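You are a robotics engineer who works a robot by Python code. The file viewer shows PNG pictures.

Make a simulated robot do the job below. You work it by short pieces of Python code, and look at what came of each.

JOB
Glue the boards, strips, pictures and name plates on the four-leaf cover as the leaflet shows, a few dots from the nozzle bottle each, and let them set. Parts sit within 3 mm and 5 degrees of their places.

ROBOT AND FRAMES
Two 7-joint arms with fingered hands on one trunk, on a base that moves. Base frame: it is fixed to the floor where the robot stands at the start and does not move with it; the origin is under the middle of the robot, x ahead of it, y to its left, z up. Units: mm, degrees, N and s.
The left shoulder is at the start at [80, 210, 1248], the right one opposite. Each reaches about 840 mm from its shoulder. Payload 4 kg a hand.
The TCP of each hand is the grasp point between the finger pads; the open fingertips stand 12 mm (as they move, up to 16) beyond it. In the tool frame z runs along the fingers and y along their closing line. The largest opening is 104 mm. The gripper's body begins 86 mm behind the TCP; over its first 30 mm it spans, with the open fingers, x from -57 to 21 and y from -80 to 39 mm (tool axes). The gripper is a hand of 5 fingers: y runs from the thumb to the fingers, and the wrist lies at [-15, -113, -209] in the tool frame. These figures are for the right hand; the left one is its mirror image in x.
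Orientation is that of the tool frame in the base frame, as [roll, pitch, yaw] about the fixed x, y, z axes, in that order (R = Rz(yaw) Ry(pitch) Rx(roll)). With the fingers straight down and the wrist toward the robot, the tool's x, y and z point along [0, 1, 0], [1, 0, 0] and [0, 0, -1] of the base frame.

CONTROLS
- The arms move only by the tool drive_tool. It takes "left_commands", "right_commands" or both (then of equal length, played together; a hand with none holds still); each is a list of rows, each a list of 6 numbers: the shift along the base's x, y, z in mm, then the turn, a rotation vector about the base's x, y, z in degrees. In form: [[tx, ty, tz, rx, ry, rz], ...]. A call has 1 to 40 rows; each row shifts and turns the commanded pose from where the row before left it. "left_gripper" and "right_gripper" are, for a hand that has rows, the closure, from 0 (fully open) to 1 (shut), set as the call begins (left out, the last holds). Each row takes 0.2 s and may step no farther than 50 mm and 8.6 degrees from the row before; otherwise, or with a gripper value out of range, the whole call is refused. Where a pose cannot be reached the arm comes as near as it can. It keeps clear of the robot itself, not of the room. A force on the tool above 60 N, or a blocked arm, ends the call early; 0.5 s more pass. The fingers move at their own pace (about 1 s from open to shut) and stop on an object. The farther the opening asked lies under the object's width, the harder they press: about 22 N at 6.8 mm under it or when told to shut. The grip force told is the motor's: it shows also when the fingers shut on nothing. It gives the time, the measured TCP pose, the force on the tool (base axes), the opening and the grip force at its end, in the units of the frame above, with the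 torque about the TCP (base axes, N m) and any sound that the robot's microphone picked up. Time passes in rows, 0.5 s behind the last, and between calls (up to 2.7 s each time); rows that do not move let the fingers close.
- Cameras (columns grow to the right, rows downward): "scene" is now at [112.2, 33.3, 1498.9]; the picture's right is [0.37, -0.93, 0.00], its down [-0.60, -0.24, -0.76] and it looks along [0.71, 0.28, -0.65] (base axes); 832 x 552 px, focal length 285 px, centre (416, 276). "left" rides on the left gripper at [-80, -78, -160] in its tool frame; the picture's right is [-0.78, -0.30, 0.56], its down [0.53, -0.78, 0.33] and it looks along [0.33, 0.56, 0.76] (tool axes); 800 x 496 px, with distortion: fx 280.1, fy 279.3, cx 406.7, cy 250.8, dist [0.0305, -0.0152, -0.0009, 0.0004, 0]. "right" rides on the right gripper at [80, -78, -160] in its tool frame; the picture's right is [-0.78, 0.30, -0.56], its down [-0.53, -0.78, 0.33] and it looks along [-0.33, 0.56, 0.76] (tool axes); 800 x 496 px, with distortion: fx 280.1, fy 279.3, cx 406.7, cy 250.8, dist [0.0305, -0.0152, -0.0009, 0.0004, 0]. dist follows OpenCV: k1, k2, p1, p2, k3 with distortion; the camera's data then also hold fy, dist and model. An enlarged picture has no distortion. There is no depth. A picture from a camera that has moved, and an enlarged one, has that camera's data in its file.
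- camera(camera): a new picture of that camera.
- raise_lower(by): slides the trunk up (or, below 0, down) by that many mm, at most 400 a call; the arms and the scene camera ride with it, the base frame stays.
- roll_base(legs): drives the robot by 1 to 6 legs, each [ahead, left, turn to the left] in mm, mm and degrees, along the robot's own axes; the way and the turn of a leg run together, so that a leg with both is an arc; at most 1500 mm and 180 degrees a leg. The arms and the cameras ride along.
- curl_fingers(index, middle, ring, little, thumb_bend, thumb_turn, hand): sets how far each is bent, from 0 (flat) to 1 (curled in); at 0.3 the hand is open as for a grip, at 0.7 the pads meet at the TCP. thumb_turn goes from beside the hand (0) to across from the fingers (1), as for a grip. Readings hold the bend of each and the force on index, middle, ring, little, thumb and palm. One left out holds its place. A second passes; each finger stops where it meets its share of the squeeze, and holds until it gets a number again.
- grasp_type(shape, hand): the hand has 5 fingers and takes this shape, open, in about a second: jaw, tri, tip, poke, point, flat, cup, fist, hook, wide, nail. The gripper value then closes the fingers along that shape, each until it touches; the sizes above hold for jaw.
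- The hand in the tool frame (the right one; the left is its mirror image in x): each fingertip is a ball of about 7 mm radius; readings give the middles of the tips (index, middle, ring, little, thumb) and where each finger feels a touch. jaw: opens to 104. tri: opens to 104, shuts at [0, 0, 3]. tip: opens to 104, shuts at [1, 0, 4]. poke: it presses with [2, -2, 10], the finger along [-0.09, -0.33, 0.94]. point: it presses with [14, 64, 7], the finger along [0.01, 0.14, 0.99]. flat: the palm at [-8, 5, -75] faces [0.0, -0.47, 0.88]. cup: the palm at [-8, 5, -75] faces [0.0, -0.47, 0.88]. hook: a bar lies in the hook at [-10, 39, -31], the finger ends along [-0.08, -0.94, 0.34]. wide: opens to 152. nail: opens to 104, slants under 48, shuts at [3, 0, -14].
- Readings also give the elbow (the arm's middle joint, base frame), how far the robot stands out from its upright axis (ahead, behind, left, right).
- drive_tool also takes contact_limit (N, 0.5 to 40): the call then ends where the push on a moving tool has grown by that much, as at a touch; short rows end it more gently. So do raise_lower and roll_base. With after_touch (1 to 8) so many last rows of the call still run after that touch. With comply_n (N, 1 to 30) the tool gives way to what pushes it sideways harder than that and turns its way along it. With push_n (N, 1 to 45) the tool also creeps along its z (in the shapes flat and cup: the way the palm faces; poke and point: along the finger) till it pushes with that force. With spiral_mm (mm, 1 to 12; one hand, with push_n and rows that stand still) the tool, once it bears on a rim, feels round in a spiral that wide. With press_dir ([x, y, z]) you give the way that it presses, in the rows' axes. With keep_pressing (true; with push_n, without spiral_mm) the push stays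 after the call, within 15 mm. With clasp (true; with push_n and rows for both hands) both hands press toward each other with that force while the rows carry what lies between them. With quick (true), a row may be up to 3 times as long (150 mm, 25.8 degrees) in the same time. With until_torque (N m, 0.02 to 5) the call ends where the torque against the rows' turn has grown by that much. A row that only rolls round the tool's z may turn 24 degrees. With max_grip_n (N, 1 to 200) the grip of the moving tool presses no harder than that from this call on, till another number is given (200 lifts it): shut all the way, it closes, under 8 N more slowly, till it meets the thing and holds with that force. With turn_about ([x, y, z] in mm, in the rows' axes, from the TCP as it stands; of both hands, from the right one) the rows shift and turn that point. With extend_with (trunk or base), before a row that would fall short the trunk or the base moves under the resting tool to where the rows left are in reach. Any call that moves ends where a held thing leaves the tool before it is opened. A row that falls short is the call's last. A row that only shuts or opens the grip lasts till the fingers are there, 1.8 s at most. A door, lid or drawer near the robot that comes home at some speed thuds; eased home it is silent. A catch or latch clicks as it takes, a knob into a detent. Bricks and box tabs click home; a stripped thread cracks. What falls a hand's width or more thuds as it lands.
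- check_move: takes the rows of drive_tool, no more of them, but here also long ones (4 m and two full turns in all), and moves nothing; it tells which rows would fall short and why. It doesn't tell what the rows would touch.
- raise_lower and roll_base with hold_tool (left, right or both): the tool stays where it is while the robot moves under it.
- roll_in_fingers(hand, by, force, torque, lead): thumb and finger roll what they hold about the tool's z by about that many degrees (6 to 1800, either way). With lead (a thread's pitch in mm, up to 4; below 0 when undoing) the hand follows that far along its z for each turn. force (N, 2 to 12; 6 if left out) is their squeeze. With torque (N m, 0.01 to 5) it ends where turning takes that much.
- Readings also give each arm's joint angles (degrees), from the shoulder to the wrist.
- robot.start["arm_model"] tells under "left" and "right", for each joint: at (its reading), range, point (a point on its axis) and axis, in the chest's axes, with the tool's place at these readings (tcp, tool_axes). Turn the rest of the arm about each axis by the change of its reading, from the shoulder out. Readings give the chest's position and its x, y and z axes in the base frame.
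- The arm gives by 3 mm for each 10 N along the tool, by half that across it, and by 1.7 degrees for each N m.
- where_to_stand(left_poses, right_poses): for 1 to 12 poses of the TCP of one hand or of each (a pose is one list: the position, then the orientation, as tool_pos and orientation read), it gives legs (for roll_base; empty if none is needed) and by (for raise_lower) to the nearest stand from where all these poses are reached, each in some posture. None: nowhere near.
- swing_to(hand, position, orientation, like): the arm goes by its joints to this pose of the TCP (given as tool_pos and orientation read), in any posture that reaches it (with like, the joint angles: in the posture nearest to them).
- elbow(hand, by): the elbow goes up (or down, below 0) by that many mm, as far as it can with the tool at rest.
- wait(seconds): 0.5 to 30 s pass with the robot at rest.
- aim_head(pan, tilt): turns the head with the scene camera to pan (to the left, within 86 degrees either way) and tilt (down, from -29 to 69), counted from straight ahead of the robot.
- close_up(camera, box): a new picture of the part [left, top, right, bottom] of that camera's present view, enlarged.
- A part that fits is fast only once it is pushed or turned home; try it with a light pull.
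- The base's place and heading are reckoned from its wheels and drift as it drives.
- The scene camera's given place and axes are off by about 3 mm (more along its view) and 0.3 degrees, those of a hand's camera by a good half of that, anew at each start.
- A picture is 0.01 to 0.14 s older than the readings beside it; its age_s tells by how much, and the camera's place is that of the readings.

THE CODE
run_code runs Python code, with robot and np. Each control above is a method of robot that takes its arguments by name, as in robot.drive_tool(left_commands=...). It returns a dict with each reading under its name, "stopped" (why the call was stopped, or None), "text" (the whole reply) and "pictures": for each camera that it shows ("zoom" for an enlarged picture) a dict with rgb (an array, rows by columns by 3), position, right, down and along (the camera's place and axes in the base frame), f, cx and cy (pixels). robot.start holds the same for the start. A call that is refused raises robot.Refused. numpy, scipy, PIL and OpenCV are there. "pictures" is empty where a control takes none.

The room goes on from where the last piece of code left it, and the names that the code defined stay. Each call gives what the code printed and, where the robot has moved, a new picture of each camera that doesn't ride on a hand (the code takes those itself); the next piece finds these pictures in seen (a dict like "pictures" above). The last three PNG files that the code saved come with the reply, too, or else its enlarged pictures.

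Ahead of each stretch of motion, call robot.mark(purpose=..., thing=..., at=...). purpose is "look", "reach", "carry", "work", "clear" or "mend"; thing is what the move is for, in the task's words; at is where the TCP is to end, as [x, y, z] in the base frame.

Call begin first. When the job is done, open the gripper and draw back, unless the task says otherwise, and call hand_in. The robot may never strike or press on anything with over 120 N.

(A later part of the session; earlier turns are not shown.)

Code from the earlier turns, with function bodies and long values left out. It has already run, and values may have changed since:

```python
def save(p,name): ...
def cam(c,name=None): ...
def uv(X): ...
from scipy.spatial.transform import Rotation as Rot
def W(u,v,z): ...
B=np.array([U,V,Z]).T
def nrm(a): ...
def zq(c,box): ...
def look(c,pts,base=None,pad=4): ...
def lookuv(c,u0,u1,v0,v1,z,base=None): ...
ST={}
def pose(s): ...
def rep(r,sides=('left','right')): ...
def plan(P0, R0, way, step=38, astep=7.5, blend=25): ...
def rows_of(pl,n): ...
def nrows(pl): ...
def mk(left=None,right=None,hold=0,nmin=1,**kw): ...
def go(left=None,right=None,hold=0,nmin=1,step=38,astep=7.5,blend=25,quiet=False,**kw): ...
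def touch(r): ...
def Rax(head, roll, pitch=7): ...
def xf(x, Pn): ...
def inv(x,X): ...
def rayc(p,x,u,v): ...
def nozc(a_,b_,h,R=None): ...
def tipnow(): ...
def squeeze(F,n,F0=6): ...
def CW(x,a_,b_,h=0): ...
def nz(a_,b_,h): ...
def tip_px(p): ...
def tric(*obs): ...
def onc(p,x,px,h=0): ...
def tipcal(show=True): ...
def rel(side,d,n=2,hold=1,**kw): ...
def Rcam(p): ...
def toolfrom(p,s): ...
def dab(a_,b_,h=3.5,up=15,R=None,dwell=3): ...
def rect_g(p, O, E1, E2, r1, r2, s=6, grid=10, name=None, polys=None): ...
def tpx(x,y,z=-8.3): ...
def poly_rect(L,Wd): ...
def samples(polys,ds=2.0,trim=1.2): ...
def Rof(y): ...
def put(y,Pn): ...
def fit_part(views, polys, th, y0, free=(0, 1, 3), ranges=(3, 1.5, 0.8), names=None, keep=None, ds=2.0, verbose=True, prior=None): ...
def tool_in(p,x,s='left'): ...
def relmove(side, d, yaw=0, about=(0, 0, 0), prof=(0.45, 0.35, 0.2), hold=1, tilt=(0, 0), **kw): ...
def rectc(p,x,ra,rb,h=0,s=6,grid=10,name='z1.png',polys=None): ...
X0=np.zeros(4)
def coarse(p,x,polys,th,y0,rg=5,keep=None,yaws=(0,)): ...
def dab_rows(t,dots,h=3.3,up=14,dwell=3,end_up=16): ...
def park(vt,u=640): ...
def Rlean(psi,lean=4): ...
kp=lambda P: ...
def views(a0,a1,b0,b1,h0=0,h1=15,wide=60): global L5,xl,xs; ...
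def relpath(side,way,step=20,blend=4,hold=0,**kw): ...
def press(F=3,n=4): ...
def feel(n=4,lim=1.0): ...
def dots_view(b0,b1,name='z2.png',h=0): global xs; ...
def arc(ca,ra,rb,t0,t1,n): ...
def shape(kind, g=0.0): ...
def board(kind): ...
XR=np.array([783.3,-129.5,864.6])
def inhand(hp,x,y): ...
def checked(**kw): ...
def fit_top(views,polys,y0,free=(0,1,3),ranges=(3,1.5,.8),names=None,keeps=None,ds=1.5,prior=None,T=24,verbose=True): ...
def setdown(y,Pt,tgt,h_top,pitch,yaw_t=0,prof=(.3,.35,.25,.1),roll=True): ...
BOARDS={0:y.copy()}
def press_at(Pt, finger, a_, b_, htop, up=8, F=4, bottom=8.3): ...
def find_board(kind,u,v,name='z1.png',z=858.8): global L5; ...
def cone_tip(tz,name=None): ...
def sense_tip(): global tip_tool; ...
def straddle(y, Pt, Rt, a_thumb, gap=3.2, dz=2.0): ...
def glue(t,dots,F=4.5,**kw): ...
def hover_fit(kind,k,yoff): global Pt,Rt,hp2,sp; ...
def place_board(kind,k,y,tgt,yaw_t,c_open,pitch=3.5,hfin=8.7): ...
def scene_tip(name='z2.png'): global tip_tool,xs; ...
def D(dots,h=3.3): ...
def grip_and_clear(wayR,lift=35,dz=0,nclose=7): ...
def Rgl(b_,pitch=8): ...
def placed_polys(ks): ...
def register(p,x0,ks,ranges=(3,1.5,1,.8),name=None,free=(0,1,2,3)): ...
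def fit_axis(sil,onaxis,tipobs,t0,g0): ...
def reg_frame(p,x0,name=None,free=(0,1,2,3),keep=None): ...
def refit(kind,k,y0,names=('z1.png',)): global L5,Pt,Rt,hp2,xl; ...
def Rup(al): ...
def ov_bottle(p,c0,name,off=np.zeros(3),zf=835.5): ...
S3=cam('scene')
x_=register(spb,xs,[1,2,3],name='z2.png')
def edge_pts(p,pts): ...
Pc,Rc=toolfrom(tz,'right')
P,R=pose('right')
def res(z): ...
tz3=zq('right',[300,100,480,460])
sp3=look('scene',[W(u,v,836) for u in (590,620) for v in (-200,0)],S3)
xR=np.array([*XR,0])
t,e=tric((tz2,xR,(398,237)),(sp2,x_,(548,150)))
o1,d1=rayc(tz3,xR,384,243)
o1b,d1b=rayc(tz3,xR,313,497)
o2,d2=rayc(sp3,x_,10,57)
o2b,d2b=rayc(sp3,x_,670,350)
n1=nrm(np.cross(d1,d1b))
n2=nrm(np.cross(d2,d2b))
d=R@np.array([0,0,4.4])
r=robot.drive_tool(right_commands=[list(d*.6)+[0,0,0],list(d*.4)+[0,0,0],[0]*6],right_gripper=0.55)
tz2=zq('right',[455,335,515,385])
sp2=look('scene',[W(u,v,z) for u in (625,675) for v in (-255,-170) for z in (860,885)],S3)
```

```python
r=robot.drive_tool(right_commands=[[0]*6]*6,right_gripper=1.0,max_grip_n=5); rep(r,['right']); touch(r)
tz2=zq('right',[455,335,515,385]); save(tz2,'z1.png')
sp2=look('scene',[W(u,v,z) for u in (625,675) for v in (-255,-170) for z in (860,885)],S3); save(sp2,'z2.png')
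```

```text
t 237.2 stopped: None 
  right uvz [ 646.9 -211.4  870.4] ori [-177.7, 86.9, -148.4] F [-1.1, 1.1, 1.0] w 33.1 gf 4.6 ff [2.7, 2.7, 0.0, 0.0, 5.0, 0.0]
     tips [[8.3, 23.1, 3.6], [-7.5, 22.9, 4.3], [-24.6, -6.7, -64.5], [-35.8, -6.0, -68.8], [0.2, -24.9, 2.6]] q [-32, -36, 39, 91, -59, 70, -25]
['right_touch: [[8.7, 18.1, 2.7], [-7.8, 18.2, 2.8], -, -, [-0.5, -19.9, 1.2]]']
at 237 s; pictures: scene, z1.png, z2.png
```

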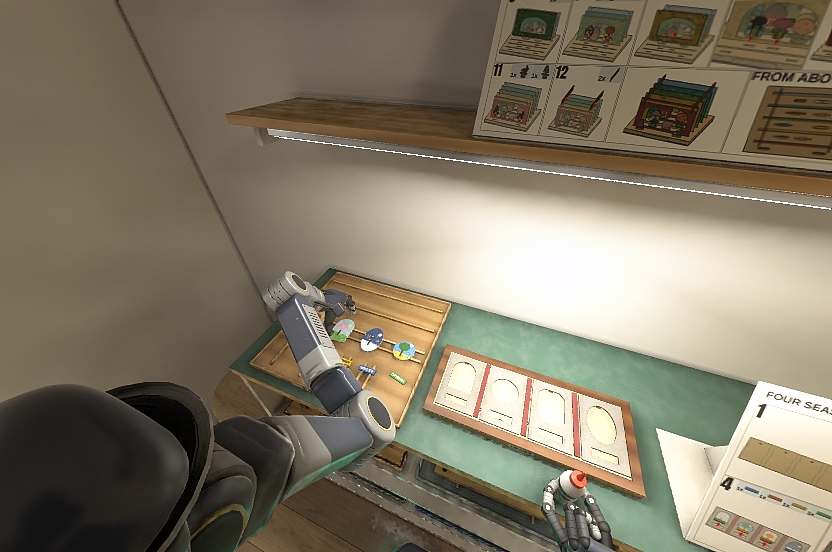

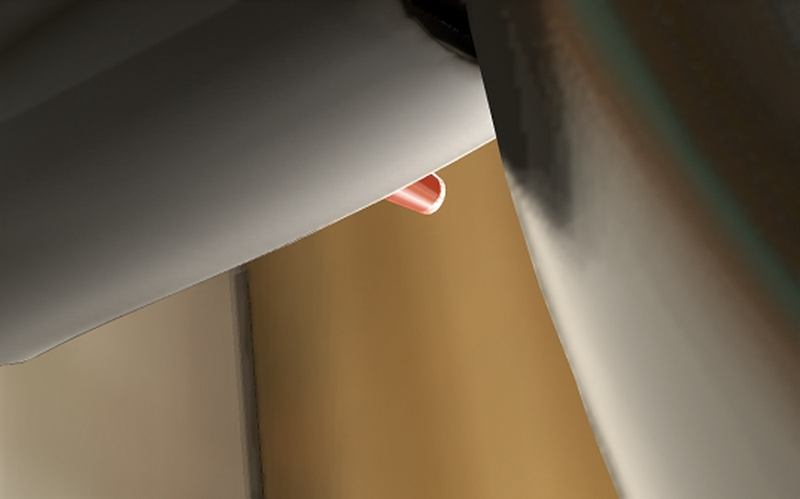

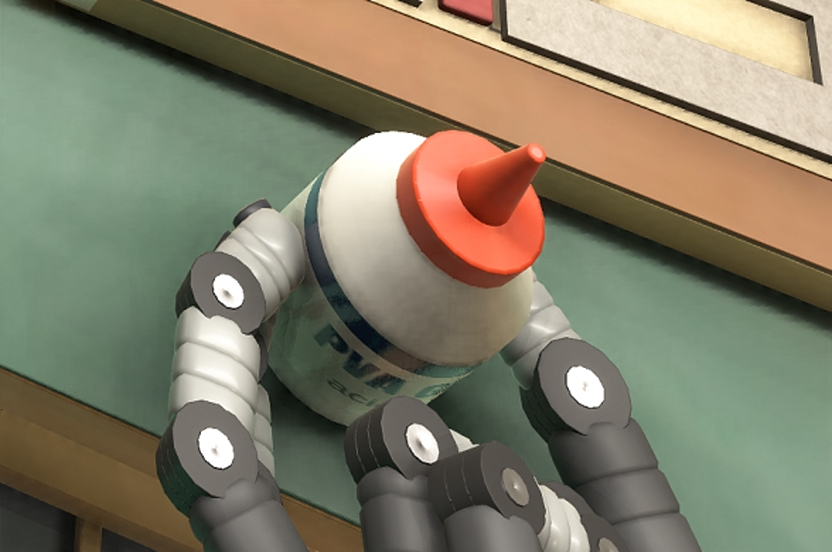

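```python
P,R=pose('right'); Pc,Rc=toolfrom(tz2,'right')
t,e=tric((tz2,xR,(436,194)),(sp2,x_,(537,153))); tt1=Rc.T@(B@(t+XR)-Pc); tt2=R.T@(B@(t+XR)-P); print('tip',t+XR,e,tt1,tt2)
tip_tool=(tt1+tt2)/2; GRIPC=np.array([0,-0.9,1.8]); TIPL=np.linalg.norm(tip_tool-GRIPC); n_tool=nrm(tip_tool-GRIPC); print(tip_tool,TIPL,n_tool)
def wdots(k,pts=((19,0),(-14,11),(-14,-11))):
    yb=BOARDS[k]; return [(yb[0]+16+a_,yb[1]+b_) for a_,b_ in pts]
d0=wdots(0); print(d0)
Pg,Rg=nz(d0[1][0],d0[1][1],20)
wayR=[(P+[0,0,45],R),(W(655,-205,965),Rax(54,35,5)),(W(680,-160,995),Rax(45,90,7)),(W(735,-60,1000),Rax(36,145,7)),(Pg+[0,0,12],Rg),(Pg,Rg)]
c=mk(right=wayR); print(len(c['right_commands']),robot.check_move(**c)['text'][:400])
# lowest points on the way
def sweep(side,rows,pts):
    P,R=pose(side); out=[]
    for r_ in rows:
        P=P+np.array(r_[:3]); R=Rot.from_rotvec(np.radians(r_[3:])).as_matrix()@R; out.append([uv(P+R@np.array(q)) for q in pts])
    return np.array(out)
print(sweep('right',c['right_commands'],[tip_tool,[80,-78,-160],[36,0,0]]).round(0).reshape(-1,9)[::2].tolist())
```

```text
tip [ 649.09024938 -209.86905585  959.21509708] [0.8, 0.8] [-86.89904141  -0.21740506  -0.13847193] [-88.82778693   0.47616633  -2.189828  ]
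[-87.86341417   0.12938063  -1.16414997] 87.9194253833193 [-0.99936293  0.01170823 -0.03371439]
[(np.float64(35.0), np.float64(150.55)), (np.float64(2.0), np.float64(161.55)), (np.float64(2.0), np.float64(139.55))]
27 every row is in reach
right fingertips at the last pose, as now bent (base frame): [[796.0, 173.0, 980.0], [795.0, 171.0, 963.0], [752.0, 109.0, 956.0], [750.0, 103.0, 946.0], [749.0, 182.0, 971.0]]
[[650.0, -210.0, 975.0, 519.0, -341.0, 816.0, 645.0, -212.0, 851.0], [666.0, -216.0, 1017.0, 508.0, -329.0, 869.0, 642.0, -207.0, 896.0], [687.0, -225.0, 1031.0, 496.0, -314.0, 909.0, 638.0, -199.0, 920.0], [706.0, -231.0, 1035.0, 489.0, -295.0, 944.0, 638.0, -188.0, 941.0], [722.0, -232.0, 1027.0, 487.0, -270.0, 972.0, 640.0, -171.0, 955.0], [733.0, -230.0, 1016.0, 490.0, -248.0, 1003.0, 645.0, -155.0, 971.0], [740.0, -226.0, 1002.0, 498.0, -230.0, 1035.0, 651.0, -141.0, 987.0], [746.0, -210.0, 985.0, 514.0, -209.0, 1059.0, 663.0, -120.0, 1000.0], [753.0, -184.0, 965.0, 535.0, -185.0, 1076.0, 681.0, -94.0, 1010.0], [756.0, -154.0, 948.0, 559.0, -164.0, 1090.0, 699.0, -71.0, 1019.0], [757.0, -120.0, 933.0, 584.0, -147.0, 1102.0, 719.0, -48.0, 1027.0], [766.0, -66.0, 917.0, 614.0, -117.0, 1101.0, 746.0, -13.0, 1027.0], [779.0, -0.0, 902.0, 647.0, -80.0, 1091.0, 777.0, 29.0, 1022.0], [785.0, 32.0, 885.0, 662.0, -63.0, 1073.0, 792.0, 49.0, 1007.0]]
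at 237 s; pictures: scene
```

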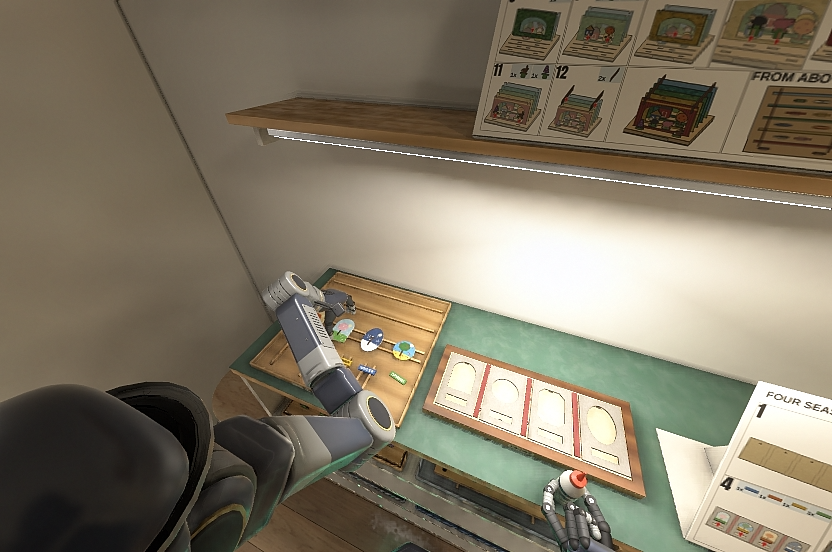

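```python
robot.mark(purpose='carry',thing='nozzle bottle to the first window',at=Pg.tolist())
r=go(right=wayR,hold=1); touch(r)
S1=cam('scene')
spb=look('scene',[CW(x_,a_,b_,0) for a_ in (-85,85) for b_ in (-10,200)],S1); save(spb,'z3.png')
tz2=zq('right',[455,335,515,385]); save(tz2,'z1.png'); print(tipnow())
```

```text
t 243.9 stopped: None 
  right uvz [789.2  44.  969.9] ori [179.5, -81.7, 77.6] F [-0.5, -0.2, -1.2] w 32.4 gf 4.7 ff [3.0, 2.4, 0.0, 0.0, 5.5, 0.1]
     tips [[8.0, 23.7, 5.1], [-7.5, 22.9, 4.3], [-24.4, -5.6, -63.8], [-36.5, -5.8, -69.2], [0.2, -24.9, 2.6]] q [-90, -4, 54, 96, -28, -12, 117]
['right_touch: [[7.5, 18.0, 3.6], [-7.8, 17.7, 2.9], -, -, [0.3, -19.9, 2.0]]']
[  0.9 160.6  18.5]
at 244 s; pictures: scene, z3.png, z1.png
```

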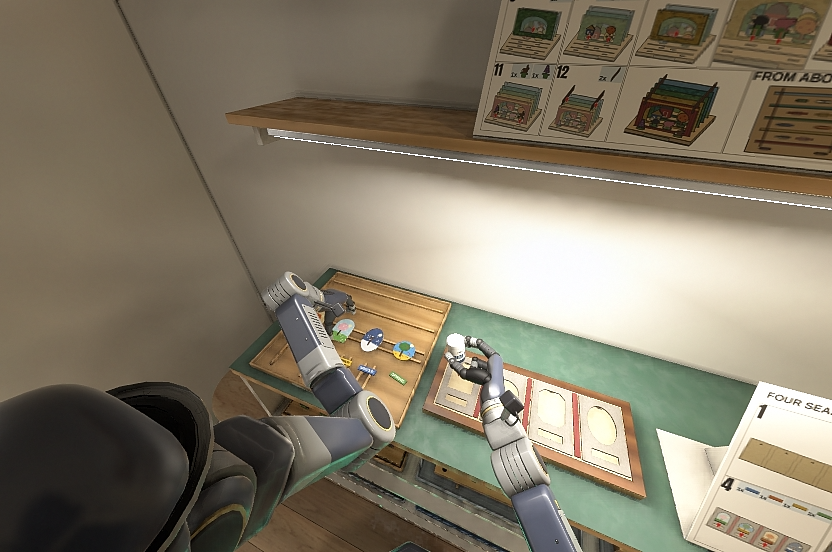

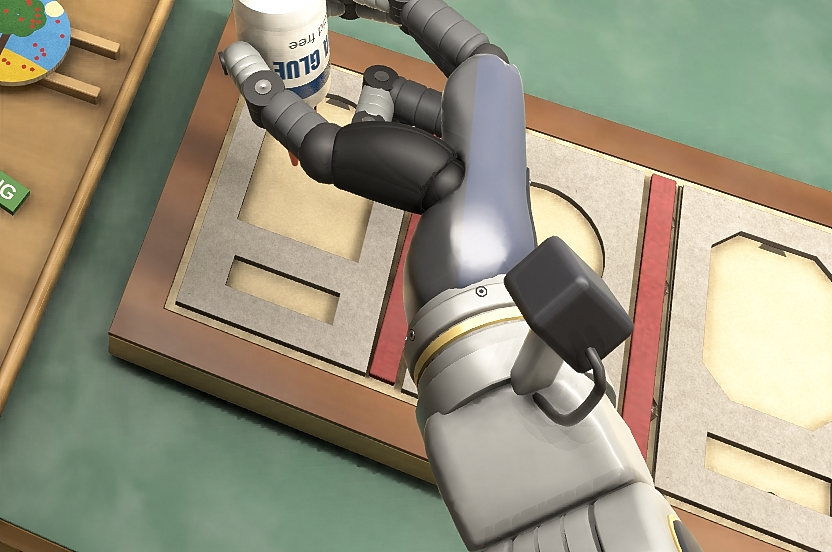

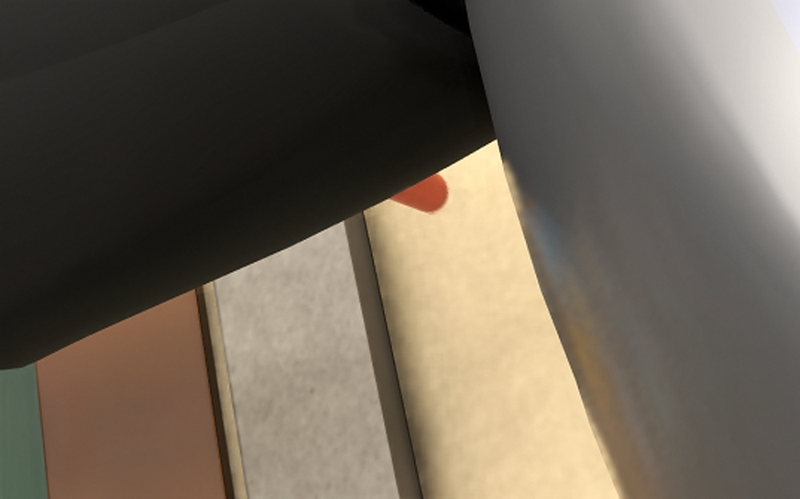

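```python
R5=cam('right','z1.png')
spb=look('scene',[CW(x_,a_,b_,0) for a_ in (-85,85) for b_ in (-200,200)],S1)
xs=register(spb,x_,[0,2,3],name='z3.png')
t0=tipnow(); sp=look('scene',[CW(xs,t0[0]+a_,t0[1]+b_,t0[2]+h) for a_ in (-14,14) for b_ in (-14,14) for h in (-12,12)],S1); save(sp,'z2.png')
```

```text
reg [ 7.7958e+02 -1.2719e+02  8.6287e+02 -1.0000e-02]
at 244 s; pictures: z1.png, z3.png, z2.png
```

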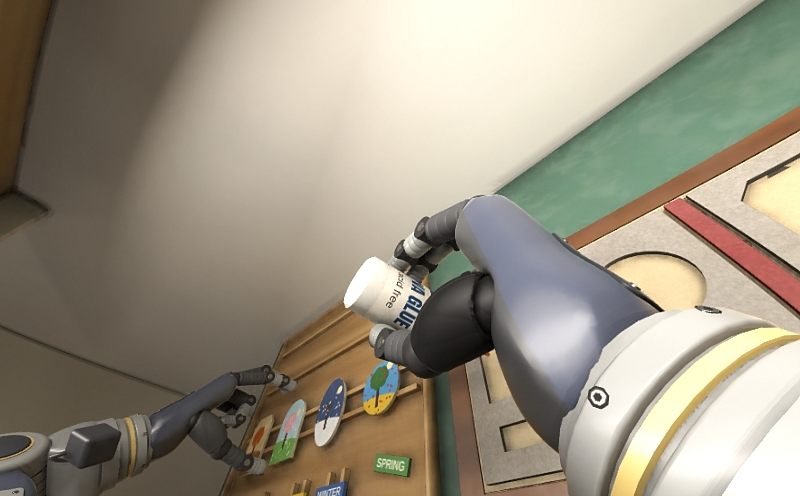

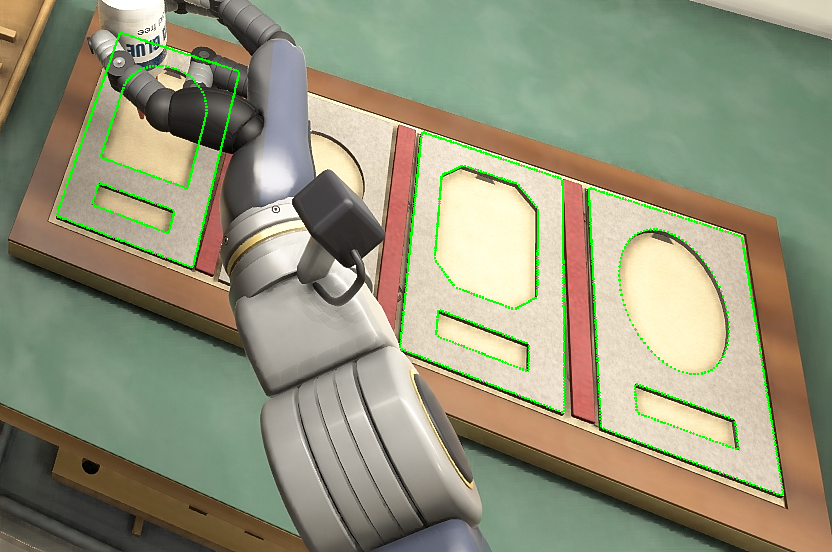

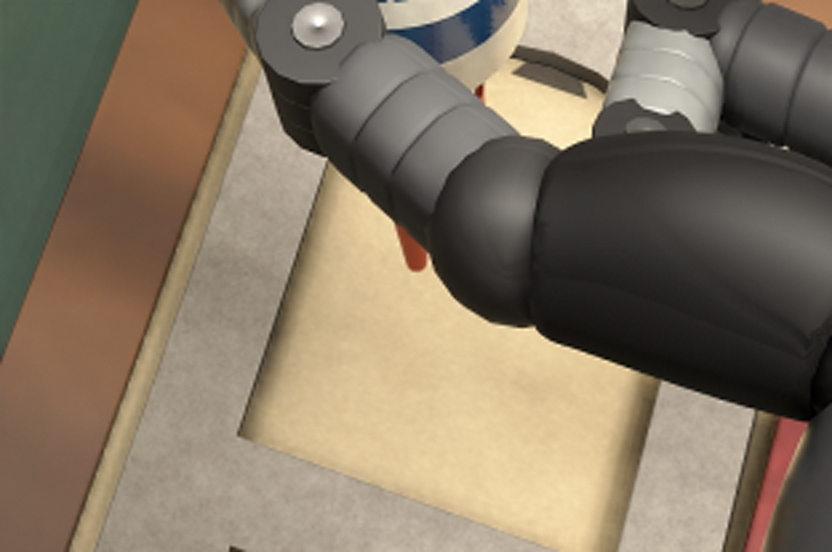

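```python
hr=zq('right',[440,200,800,496])
xr=register(hr,xR,[0,1,2],name='z1.png')
for xx in (xR,xr):
    t,e=tric((tz2,xx,(438,193)),(sp,xs,(416,264))); print(t.round(1),e,tipnow())
L5=cam('left'); hp=lookuv('left',816-50,816+50,376-36,376+36,858,L5)
y=coarse(hp,X0,[shape('arch')],3,[816,376,858,0,0,0])
y=fit_top([(hp,X0)],[shape('arch')],y,free=(0,1,2,3),ranges=(2,1.2,.8),names=['z2.png']); Pt,Rt=tool_in(hp,X0); print(Pt,Rt.round(3))
```

```text
reg [ 7.8190e+02 -1.2704e+02  8.6593e+02  2.7000e-01]
[ -2.8 159.8  26.6] [0.7, 0.7] [  0.9 160.6  18.5]
[  2.5 160.3  19.2] [0.0, 0.0] [  0.9 160.6  18.5]
top fit [815.0, 374.98, 859.27, -0.06, 0.0, 0.0] n [123] inl 115 med 0.08
[818.46221062 378.30886723 881.72138787] [[ 0.002  1.     0.001]
 [ 1.    -0.002 -0.   ]
 [-0.     0.001 -1.   ]]
at 244 s; pictures: z1.png, z2.png
```

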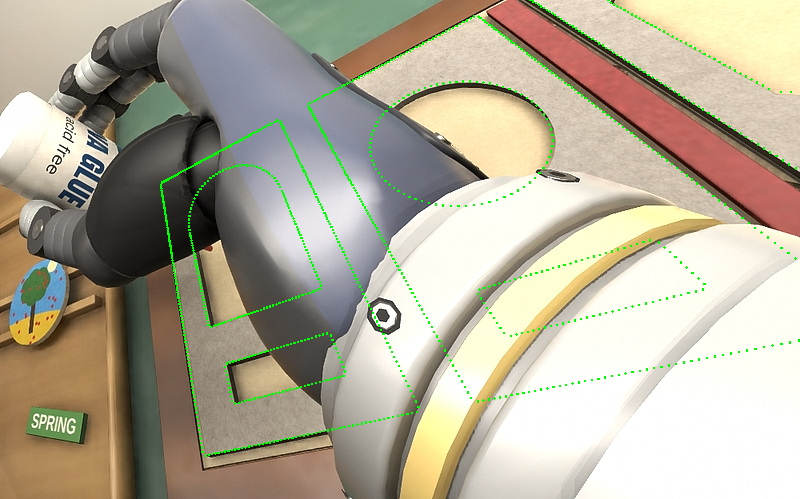

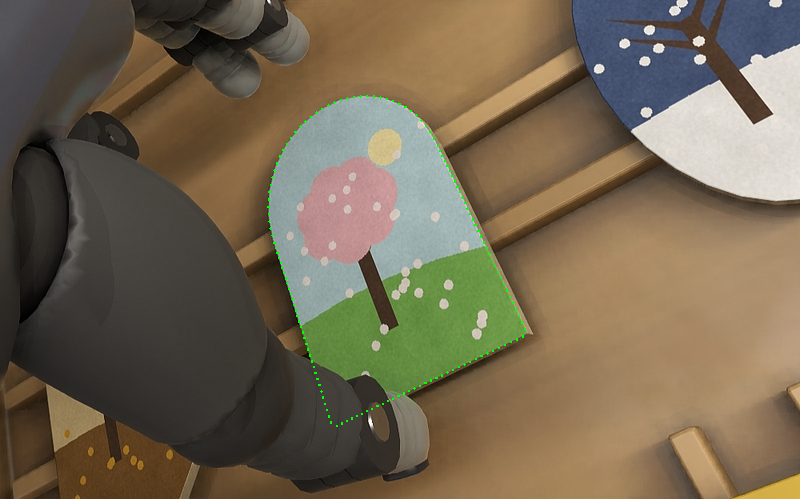

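```python
P,R=pose('right'); tip_tool=R.T@(B@(np.array([2.0,160.4,19.0])+XR)-P); print(tip_tool); TIPL=np.linalg.norm(tip_tool-GRIPC); n_tool=nrm(tip_tool-GRIPC)
y=fit_top([(hp,X0)],[shape('arch')],[815.2,375.2,858.8,0,0,0],free=(0,1,3),ranges=(1.5,1,.8))
def straddle_rows(y,Pt,Rt,a_thumb,gap=4.6,dz=2.0):
    th_=Rt@np.array(ST['left_fingertips'][4]); tg=np.array([y[0]+a_thumb-gap-8.3-th_[0],y[1]+0.2,y[2]+dz]); d=tg-Pt
    pl=plan(np.zeros(3),np.eye(3),[(np.array(w,float),np.eye(3)) for w in [(d[0],d[1],-8),d]],step=8,blend=4); rr=rows_of(pl,nrows(pl)); rr[:,:3]=rr[:,:3]@B.T
    return rr.tolist(),tg
def glue2(t,dots,lrows,**kw):
    rows=dab_rows(t,dots,**kw); lr=lrows+[[0]*6]*(len(rows)-len(lrows))
    tx=robot.check_move(right_commands=rows,left_commands=lr)['text'].split('\n')[0]
    if 'every row' not in tx: raise RuntimeError(tx)
    r=robot.drive_tool(right_commands=rows,left_commands=lr); rep(r,[]); print('  right grip',r['right_finger forces'],'left F',r['left_wrist_force'],r['left_finger forces']); return r
lr,tg=straddle_rows(y,Pt,Rt,-39); print(tg,len(lr))
dd=D([d0[1],d0[2],d0[0]],3.5); print(dd)
robot.mark(purpose='work',thing='three glue dots in the first window; left fingers astride the spring picture',at=nz(*dd[-1],18)[0].tolist())
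r=glue2(tipnow(),dd,lr,h=3.5,up=13,end_up=18)
L5=cam('left'); hp=lookuv('left',816-60,816+60,376-36,376+36,858,L5)
y=fit_top([(hp,X0)],[shape('arch')],y,free=(0,1,3),ranges=(2,1.2,.8),names=['z1.png']); Pt,Rt=tool_in(hp,X0); print(Pt,Pt-y[:3])
sp=look('scene',[CW(xs,a_,b_,hh) for a_ in (-85,85) for b_ in (100,200) for hh in (0,10)],S1); rectc(sp,xs,(-80,80),(100,200),0,5,10,'z2.png')
tz2=zq('right',[455,335,515,385]); save(tz2,'z3.png')
```

```text
[-87.35962187   1.26724837  -0.99065934]
top fit [815.17, 375.13, 858.8, -0.1, 0.0, 0.0] n [123] inl 114 med 0.1
[815.06539148 375.33076663 860.8       ] 5
[(np.float64(2.1212607948094453), np.float64(162.04095065988187)), (np.float64(2.1212607948094453), np.float64(140.04095065988187)), (np.float64(35.121260794809444), np.float64(151.04095065988187))]
t 249.4 stopped: None 
  right grip [3.0, 2.2, 0.1, 0.0, 5.1, 0.0] left F [-0.4, -0.1, 0.2] [0.0, 0.0, 0.0, 0.0, 0.1, 0.0]
top fit [816.43, 375.69, 858.8, -0.18, 0.0, 0.0] n [99] inl 95 med 0.06
[816.33685814 375.92446205 860.78014005] [-0.09168826  0.23118917  1.98014005]
at 249 s; pictures: scene, z1.png, z2.png, z3.png
```

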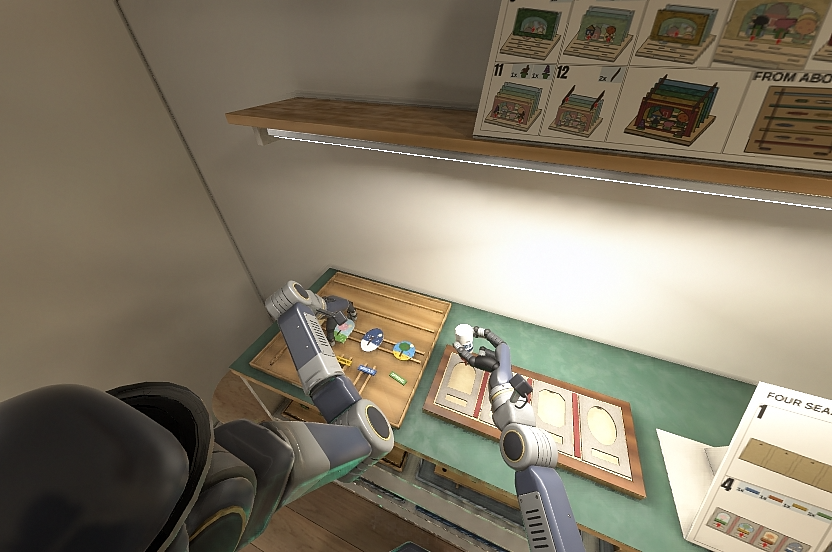

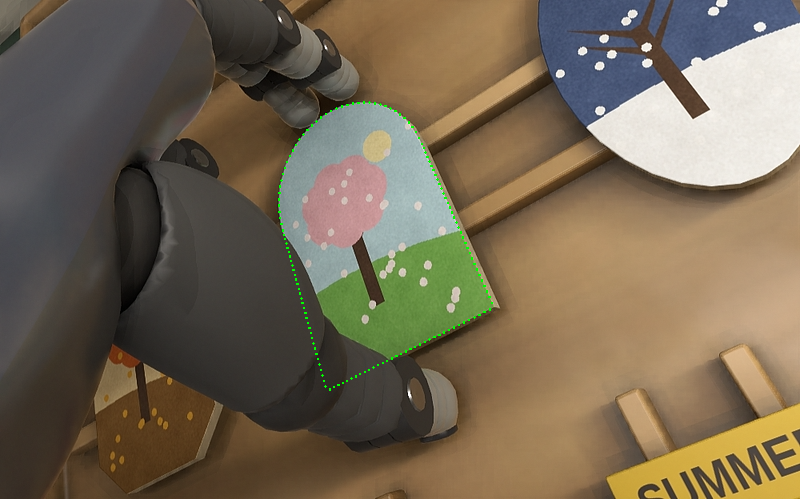

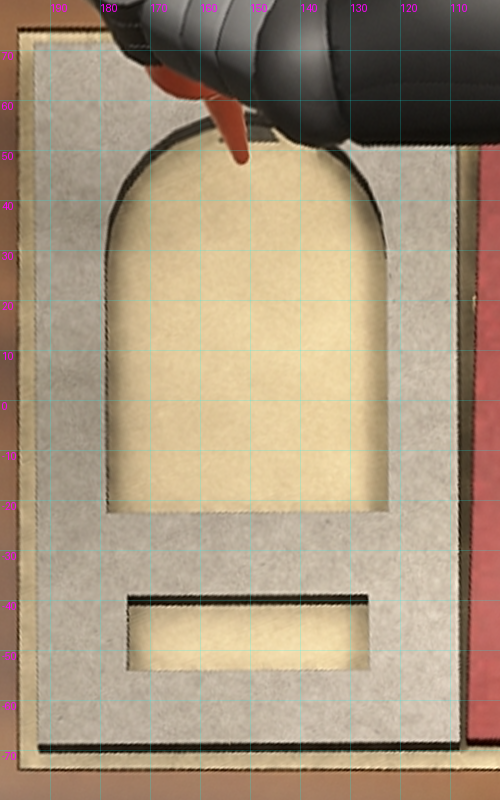

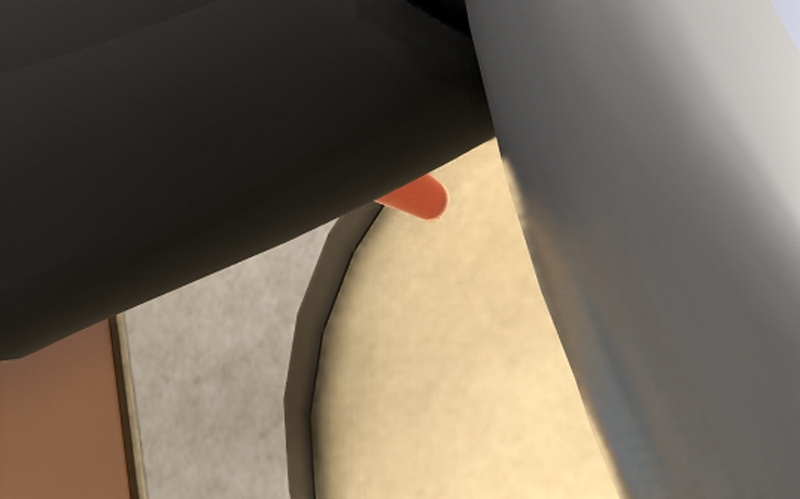

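```python
S1=cam('scene'); spb=look('scene',[CW(xs,a_,b_,0) for a_ in (-85,85) for b_ in (-200,200)],S1); xs=register(spb,xs,[0,2,3])
t0=tipnow(); print(t0); sp=look('scene',[CW(xs,t0[0]+a_,t0[1]+b_,t0[2]+h) for a_ in (-40,14) for b_ in (-24,24) for h in (-18,5)],S1); save(sp,'z2.png')
R5=cam('right'); hr=zq('right',[440,300,640,496]); 
def keepvis(Pn): return (Pn[:,1]>135)
yy=fit_top([(hr,X0)],placed_polys([0]),[*XR[:2],XR[2]+3,0,0,0],free=(0,1,2),ranges=(3,1.5,1,.8),names=['z1.png'],keeps=[keepvis])
hr2=zq('right',[540,130,800,360]); yy2=fit_top([(hr2,X0)],placed_polys([1,2]),[*XR[:2],XR[2]+3,0,0,0],free=(0,1,2),ranges=(3,1.5,1,.8),names=['z3.png'])
```

```text
reg [ 7.7964e+02 -1.2721e+02  8.6289e+02 -1.0000e-02]
[ 36.1 151.7  20.3]
top fit [782.0, -130.38, 869.71, 0.0, 0.0, 0.0] n [154] inl 99 med 0.1
top fit [782.34, -129.46, 868.4, 0.0, 0.0, 0.0] n [235] inl 190 med 0.09
at 249 s; pictures: z2.png, z1.png, z3.png
```

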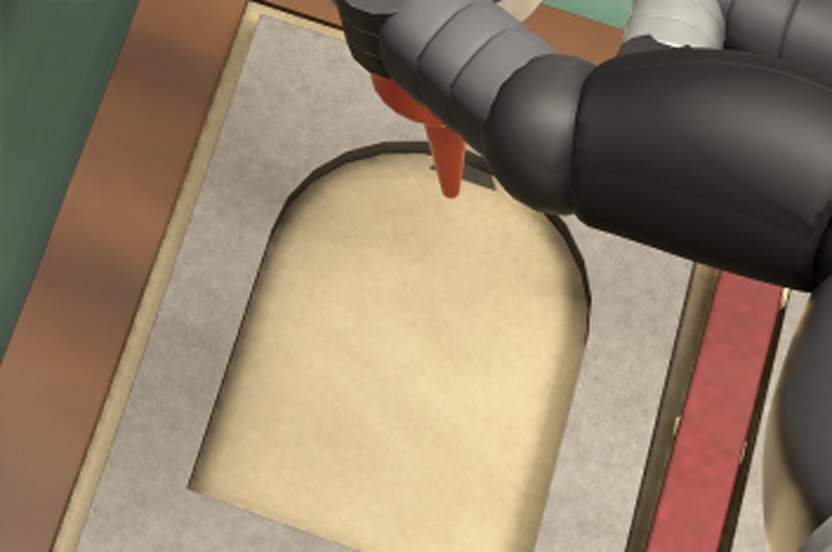

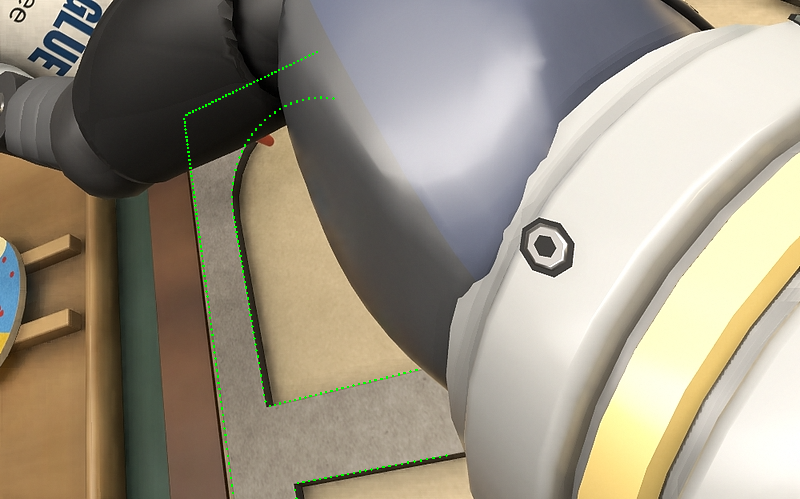

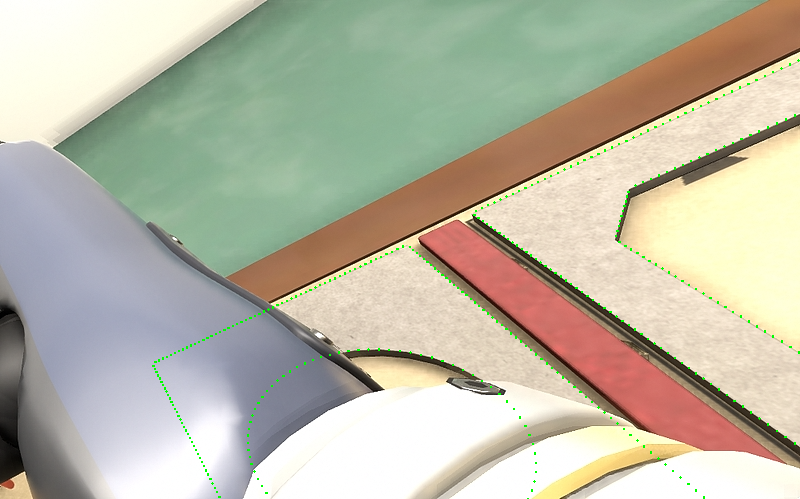

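```python
def kA(Pn): return (Pn[:,1]>145)&(Pn[:,0]<42)
def kB(Pn): return (Pn[:,1]<40)&(Pn[:,0]>0)
yy=fit_top([(hr,X0),(hr2,X0)],placed_polys([0,1,2]),[782.2,-130,868.8,0,0,0],free=(0,1,2,3),ranges=(2,1.5,1,.8),keeps=[kA,kB])
xr=np.array([yy[0],yy[1],yy[2]-3,yy[3]])
for xx in (xR,xr,np.array([782,-130.38,866.7,0]),np.array([782.34,-129.46,865.4,0])):
    t,e=tric((tz2,xx,(437,198)),(sp,xs,(450,190))); print(xx.round(1),t.round(1),e,tool_in(tz2,xx,'right')[0].round(1))
P,R=pose('right'); print(uv(P)-XR, B.T@R@n_tool)
o,d=rayc(sp,xs,450,190); o2,d2=rayc(tz2,xr,437,198); print(d,d2)
```

```text
top fit [782.42, -129.51, 868.25, 0.02, 0.0, 0.0] n [134, 207] inl 260 med 0.1
[ 783.3 -129.5  864.6    0. ] [ 34.2 150.8  21.8] [0.1, 0.1] [ 39.6 163.5 106.2]
[ 782.4 -129.5  865.2    0. ] [ 35.  150.8  20.9] [0.1, 0.1] [ 40.5 163.5 105.6]
[ 782.  -130.4  866.7    0. ] [ 34.4 150.8  21.5] [0.1, 0.1] [ 40.9 164.3 104.1]
[ 782.3 -129.5  865.4    0. ] [ 35.1 150.8  20.7] [0.1, 0.1] [ 40.6 163.4 105.4]
[ 40.  164.8 106.6] [-0.04261792 -0.17254789 -0.98407873]
[ 0.5488391   0.04215007 -0.83486467] [ 0.50531037  0.38350758 -0.77303517]
at 249 s; pictures: none, as the robot has not moved
```

```python
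P,R=pose('right'); tip_tool=R.T@(B@(np.array([35.0,150.8,20.9])+XR)-P); print(tip_tool)
dd=D([d0[0],d0[2],d0[1]],3)
robot.mark(purpose='work',thing='three glue dots in the first window',at=nz(*dd[-1],18)[0].tolist())
rows=dab_rows(tipnow(),dd,h=2.8,up=13,end_up=18); r=robot.drive_tool(right_commands=rows); rep(r,[]); print(r['right_finger forces'],tipnow())
sp=look('scene',[CW(xs,a_,b_,hh) for a_ in (-85,85) for b_ in (100,200) for hh in (0,10)],S1); rectc(sp,xs,(-80,80),(100,200),0,5,10,'z2.png')
tz2=zq('right',[455,335,535,425]); save(tz2,'z3.png')
```

```text
[-86.94859184   0.55872011  -2.33577048]
t 254.1 stopped: None 
[2.7, 2.4, 0.0, 0.1, 4.9, 0.0] [  1.8 162.3  16.5]
at 254 s; pictures: scene, z2.png, z3.png
```

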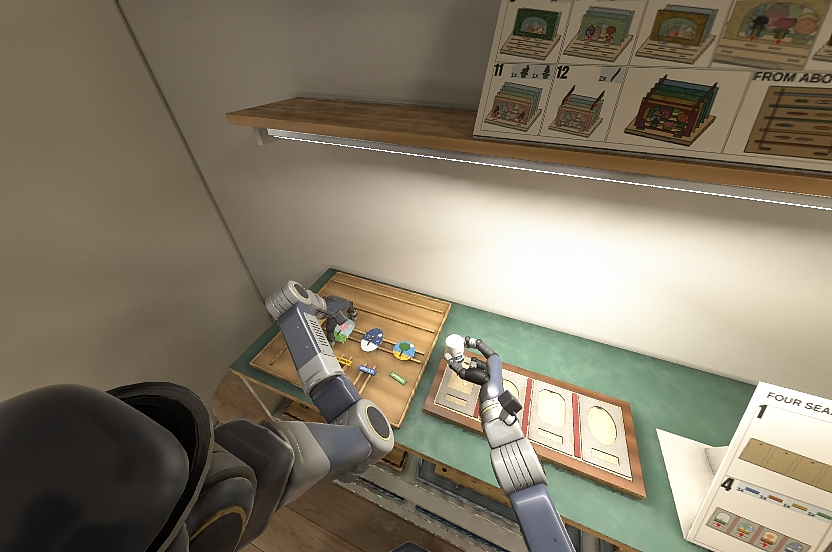

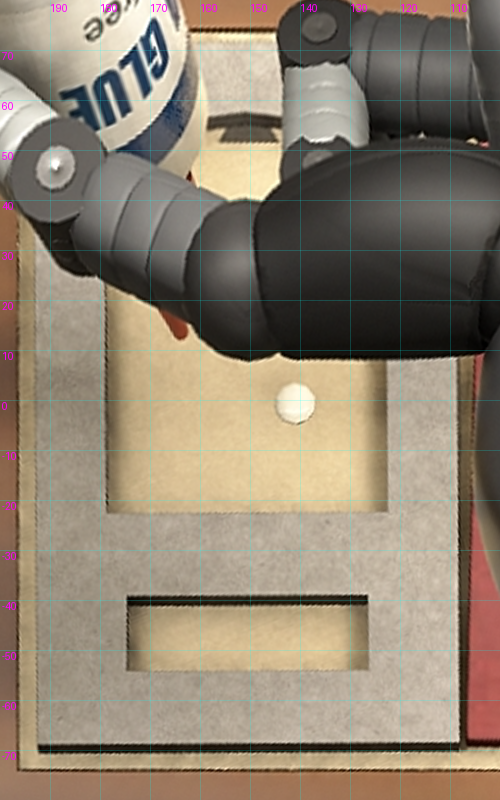

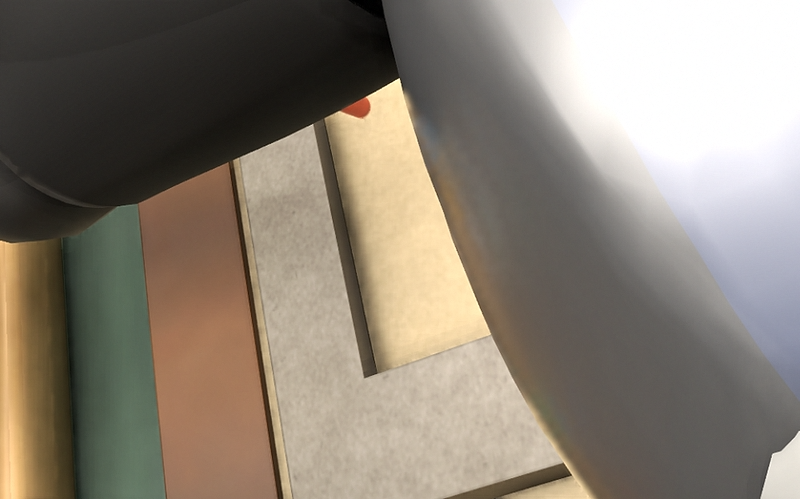

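```python
t0=tipnow()
robot.mark(purpose='work',thing='third glue dot in the first window',at=nz(t0[0],t0[1],2.5)[0].tolist())
dz=2.5-t0[2]
r=robot.drive_tool(right_commands=[[0,0,dz*.6,0,0,0],[0,0,dz*.4,0,0,0],[0]*6]); rep(r,[]); print(r['right_finger forces'],r['right_wrist_force'],tipnow())
sp=look('scene',[CW(xs,a_,b_,hh) for a_ in (-25,25) for b_ in (130,180) for hh in (0,10)],S1); save(sp,'z1.png')
tz2=zq('right',[455,335,515,385]); save(tz2,'z3.png')
```

```text
t 254.9 stopped: None 
[2.8, 2.3, 0.0, 0.0, 5.0, 0.1] [0.4, -1.0, -1.0] [  1.4 162.4   3.3]
at 255 s; pictures: scene, z1.png, z3.png
```

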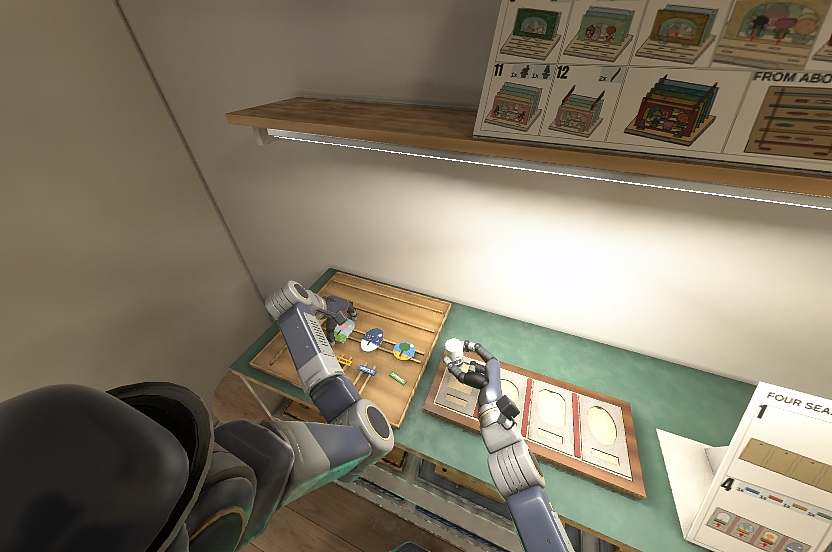

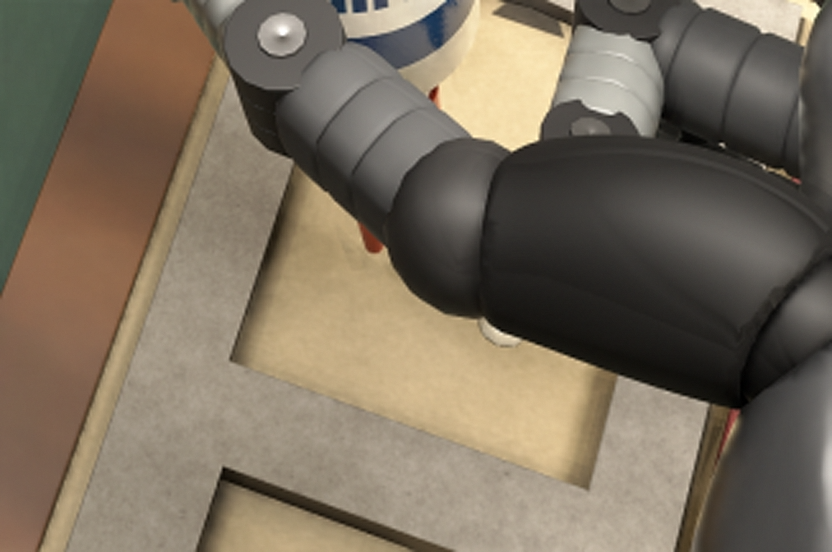

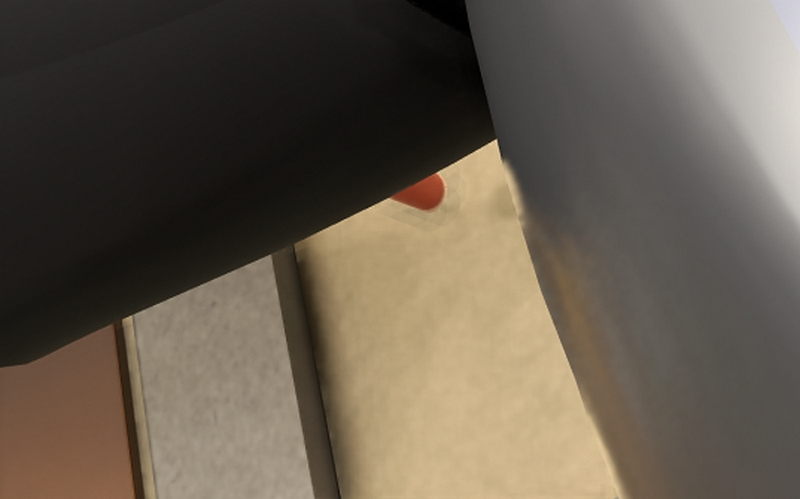

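```python
hr=zq('right',[440,300,640,496]); hr2=zq('right',[540,130,800,400])
yy=fit_top([(hr,X0),(hr2,X0)],placed_polys([0,1,2]),[782.2,-129.5,868.3,0,0,0],free=(0,1,2,3),ranges=(3,2,1.5,1,.8),keeps=[kA,kB])
xr=np.array([yy[0],yy[1],yy[2]-3,yy[3]])
t,e=tric((tz2,xr,(435,192)),(sp,xs,(374,246))); print(t.round(1),e,tool_in(tz2,xr,'right')[0].round(1),uv(pose('right')[0])-XR)
r=robot.wait(seconds=0.5); rep(r,[]); print(r['right_finger forces'],tipnow())
sp=look('scene',[CW(xs,a_,b_,hh) for a_ in (-25,25) for b_ in (130,180) for hh in (0,10)],S1); save(sp,'z1.png')
tz2=zq('right',[455,335,515,385]); save(tz2,'z3.png')
```

```text
top fit [782.3, -129.86, 868.43, 0.26, 0.0, 0.0] n [145, 213] inl 270 med 0.12
[  2.3 162.9   3.5] [0.2, 0.2] [  7.4 175.5  88. ] [  6.5 176.4  89. ]
t 255.4 stopped: None 
[2.7, 2.4, 0.1, 0.0, 4.9, 0.0] [  1.3 162.6   3.2]
at 255 s; pictures: scene, z1.png, z3.png
```

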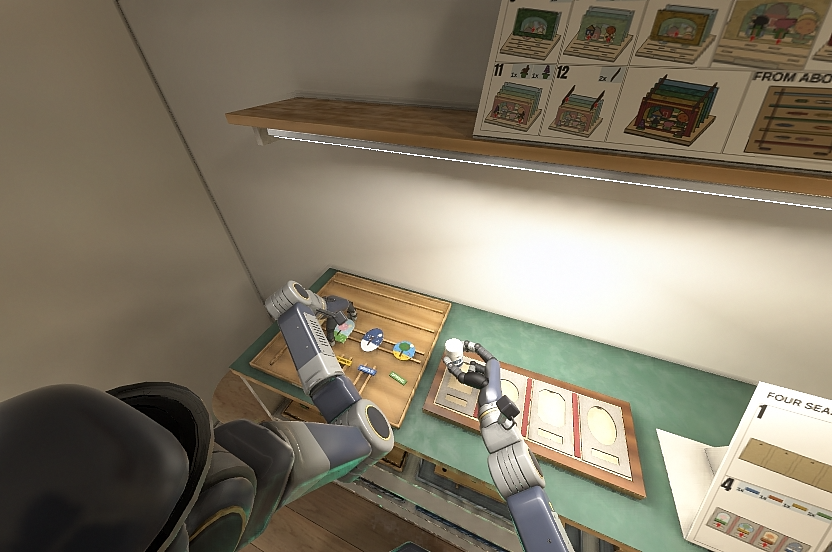

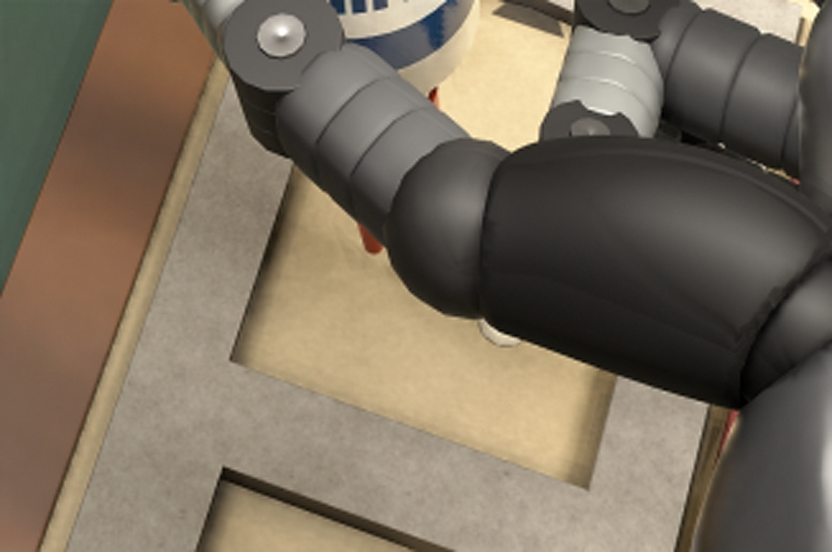

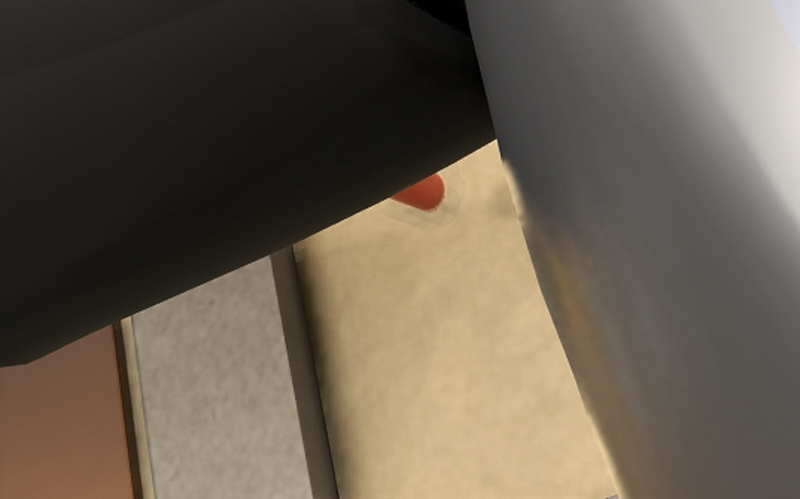

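```python
r=robot.drive_tool(right_commands=[[0,0,-1.1,0,0,0]]*2+[[0]*6]*2,contact_limit=2.5); rep(r,[]); print(r['right_finger forces'],r['right_wrist_force'],tipnow())
sp=look('scene',[CW(xs,a_,b_,hh) for a_ in (-25,25) for b_ in (130,180) for hh in (0,10)],S1); save(sp,'z1.png')
tz2=zq('right',[455,335,515,385]); save(tz2,'z3.png')
```

```text
t 256.4 stopped: None 
[2.6, 2.3, 0.0, 0.0, 4.9, 0.0] [-0.3, 0.2, -1.0] [  2.5 161.6   1.4]
at 256 s; pictures: scene, z1.png, z3.png
```

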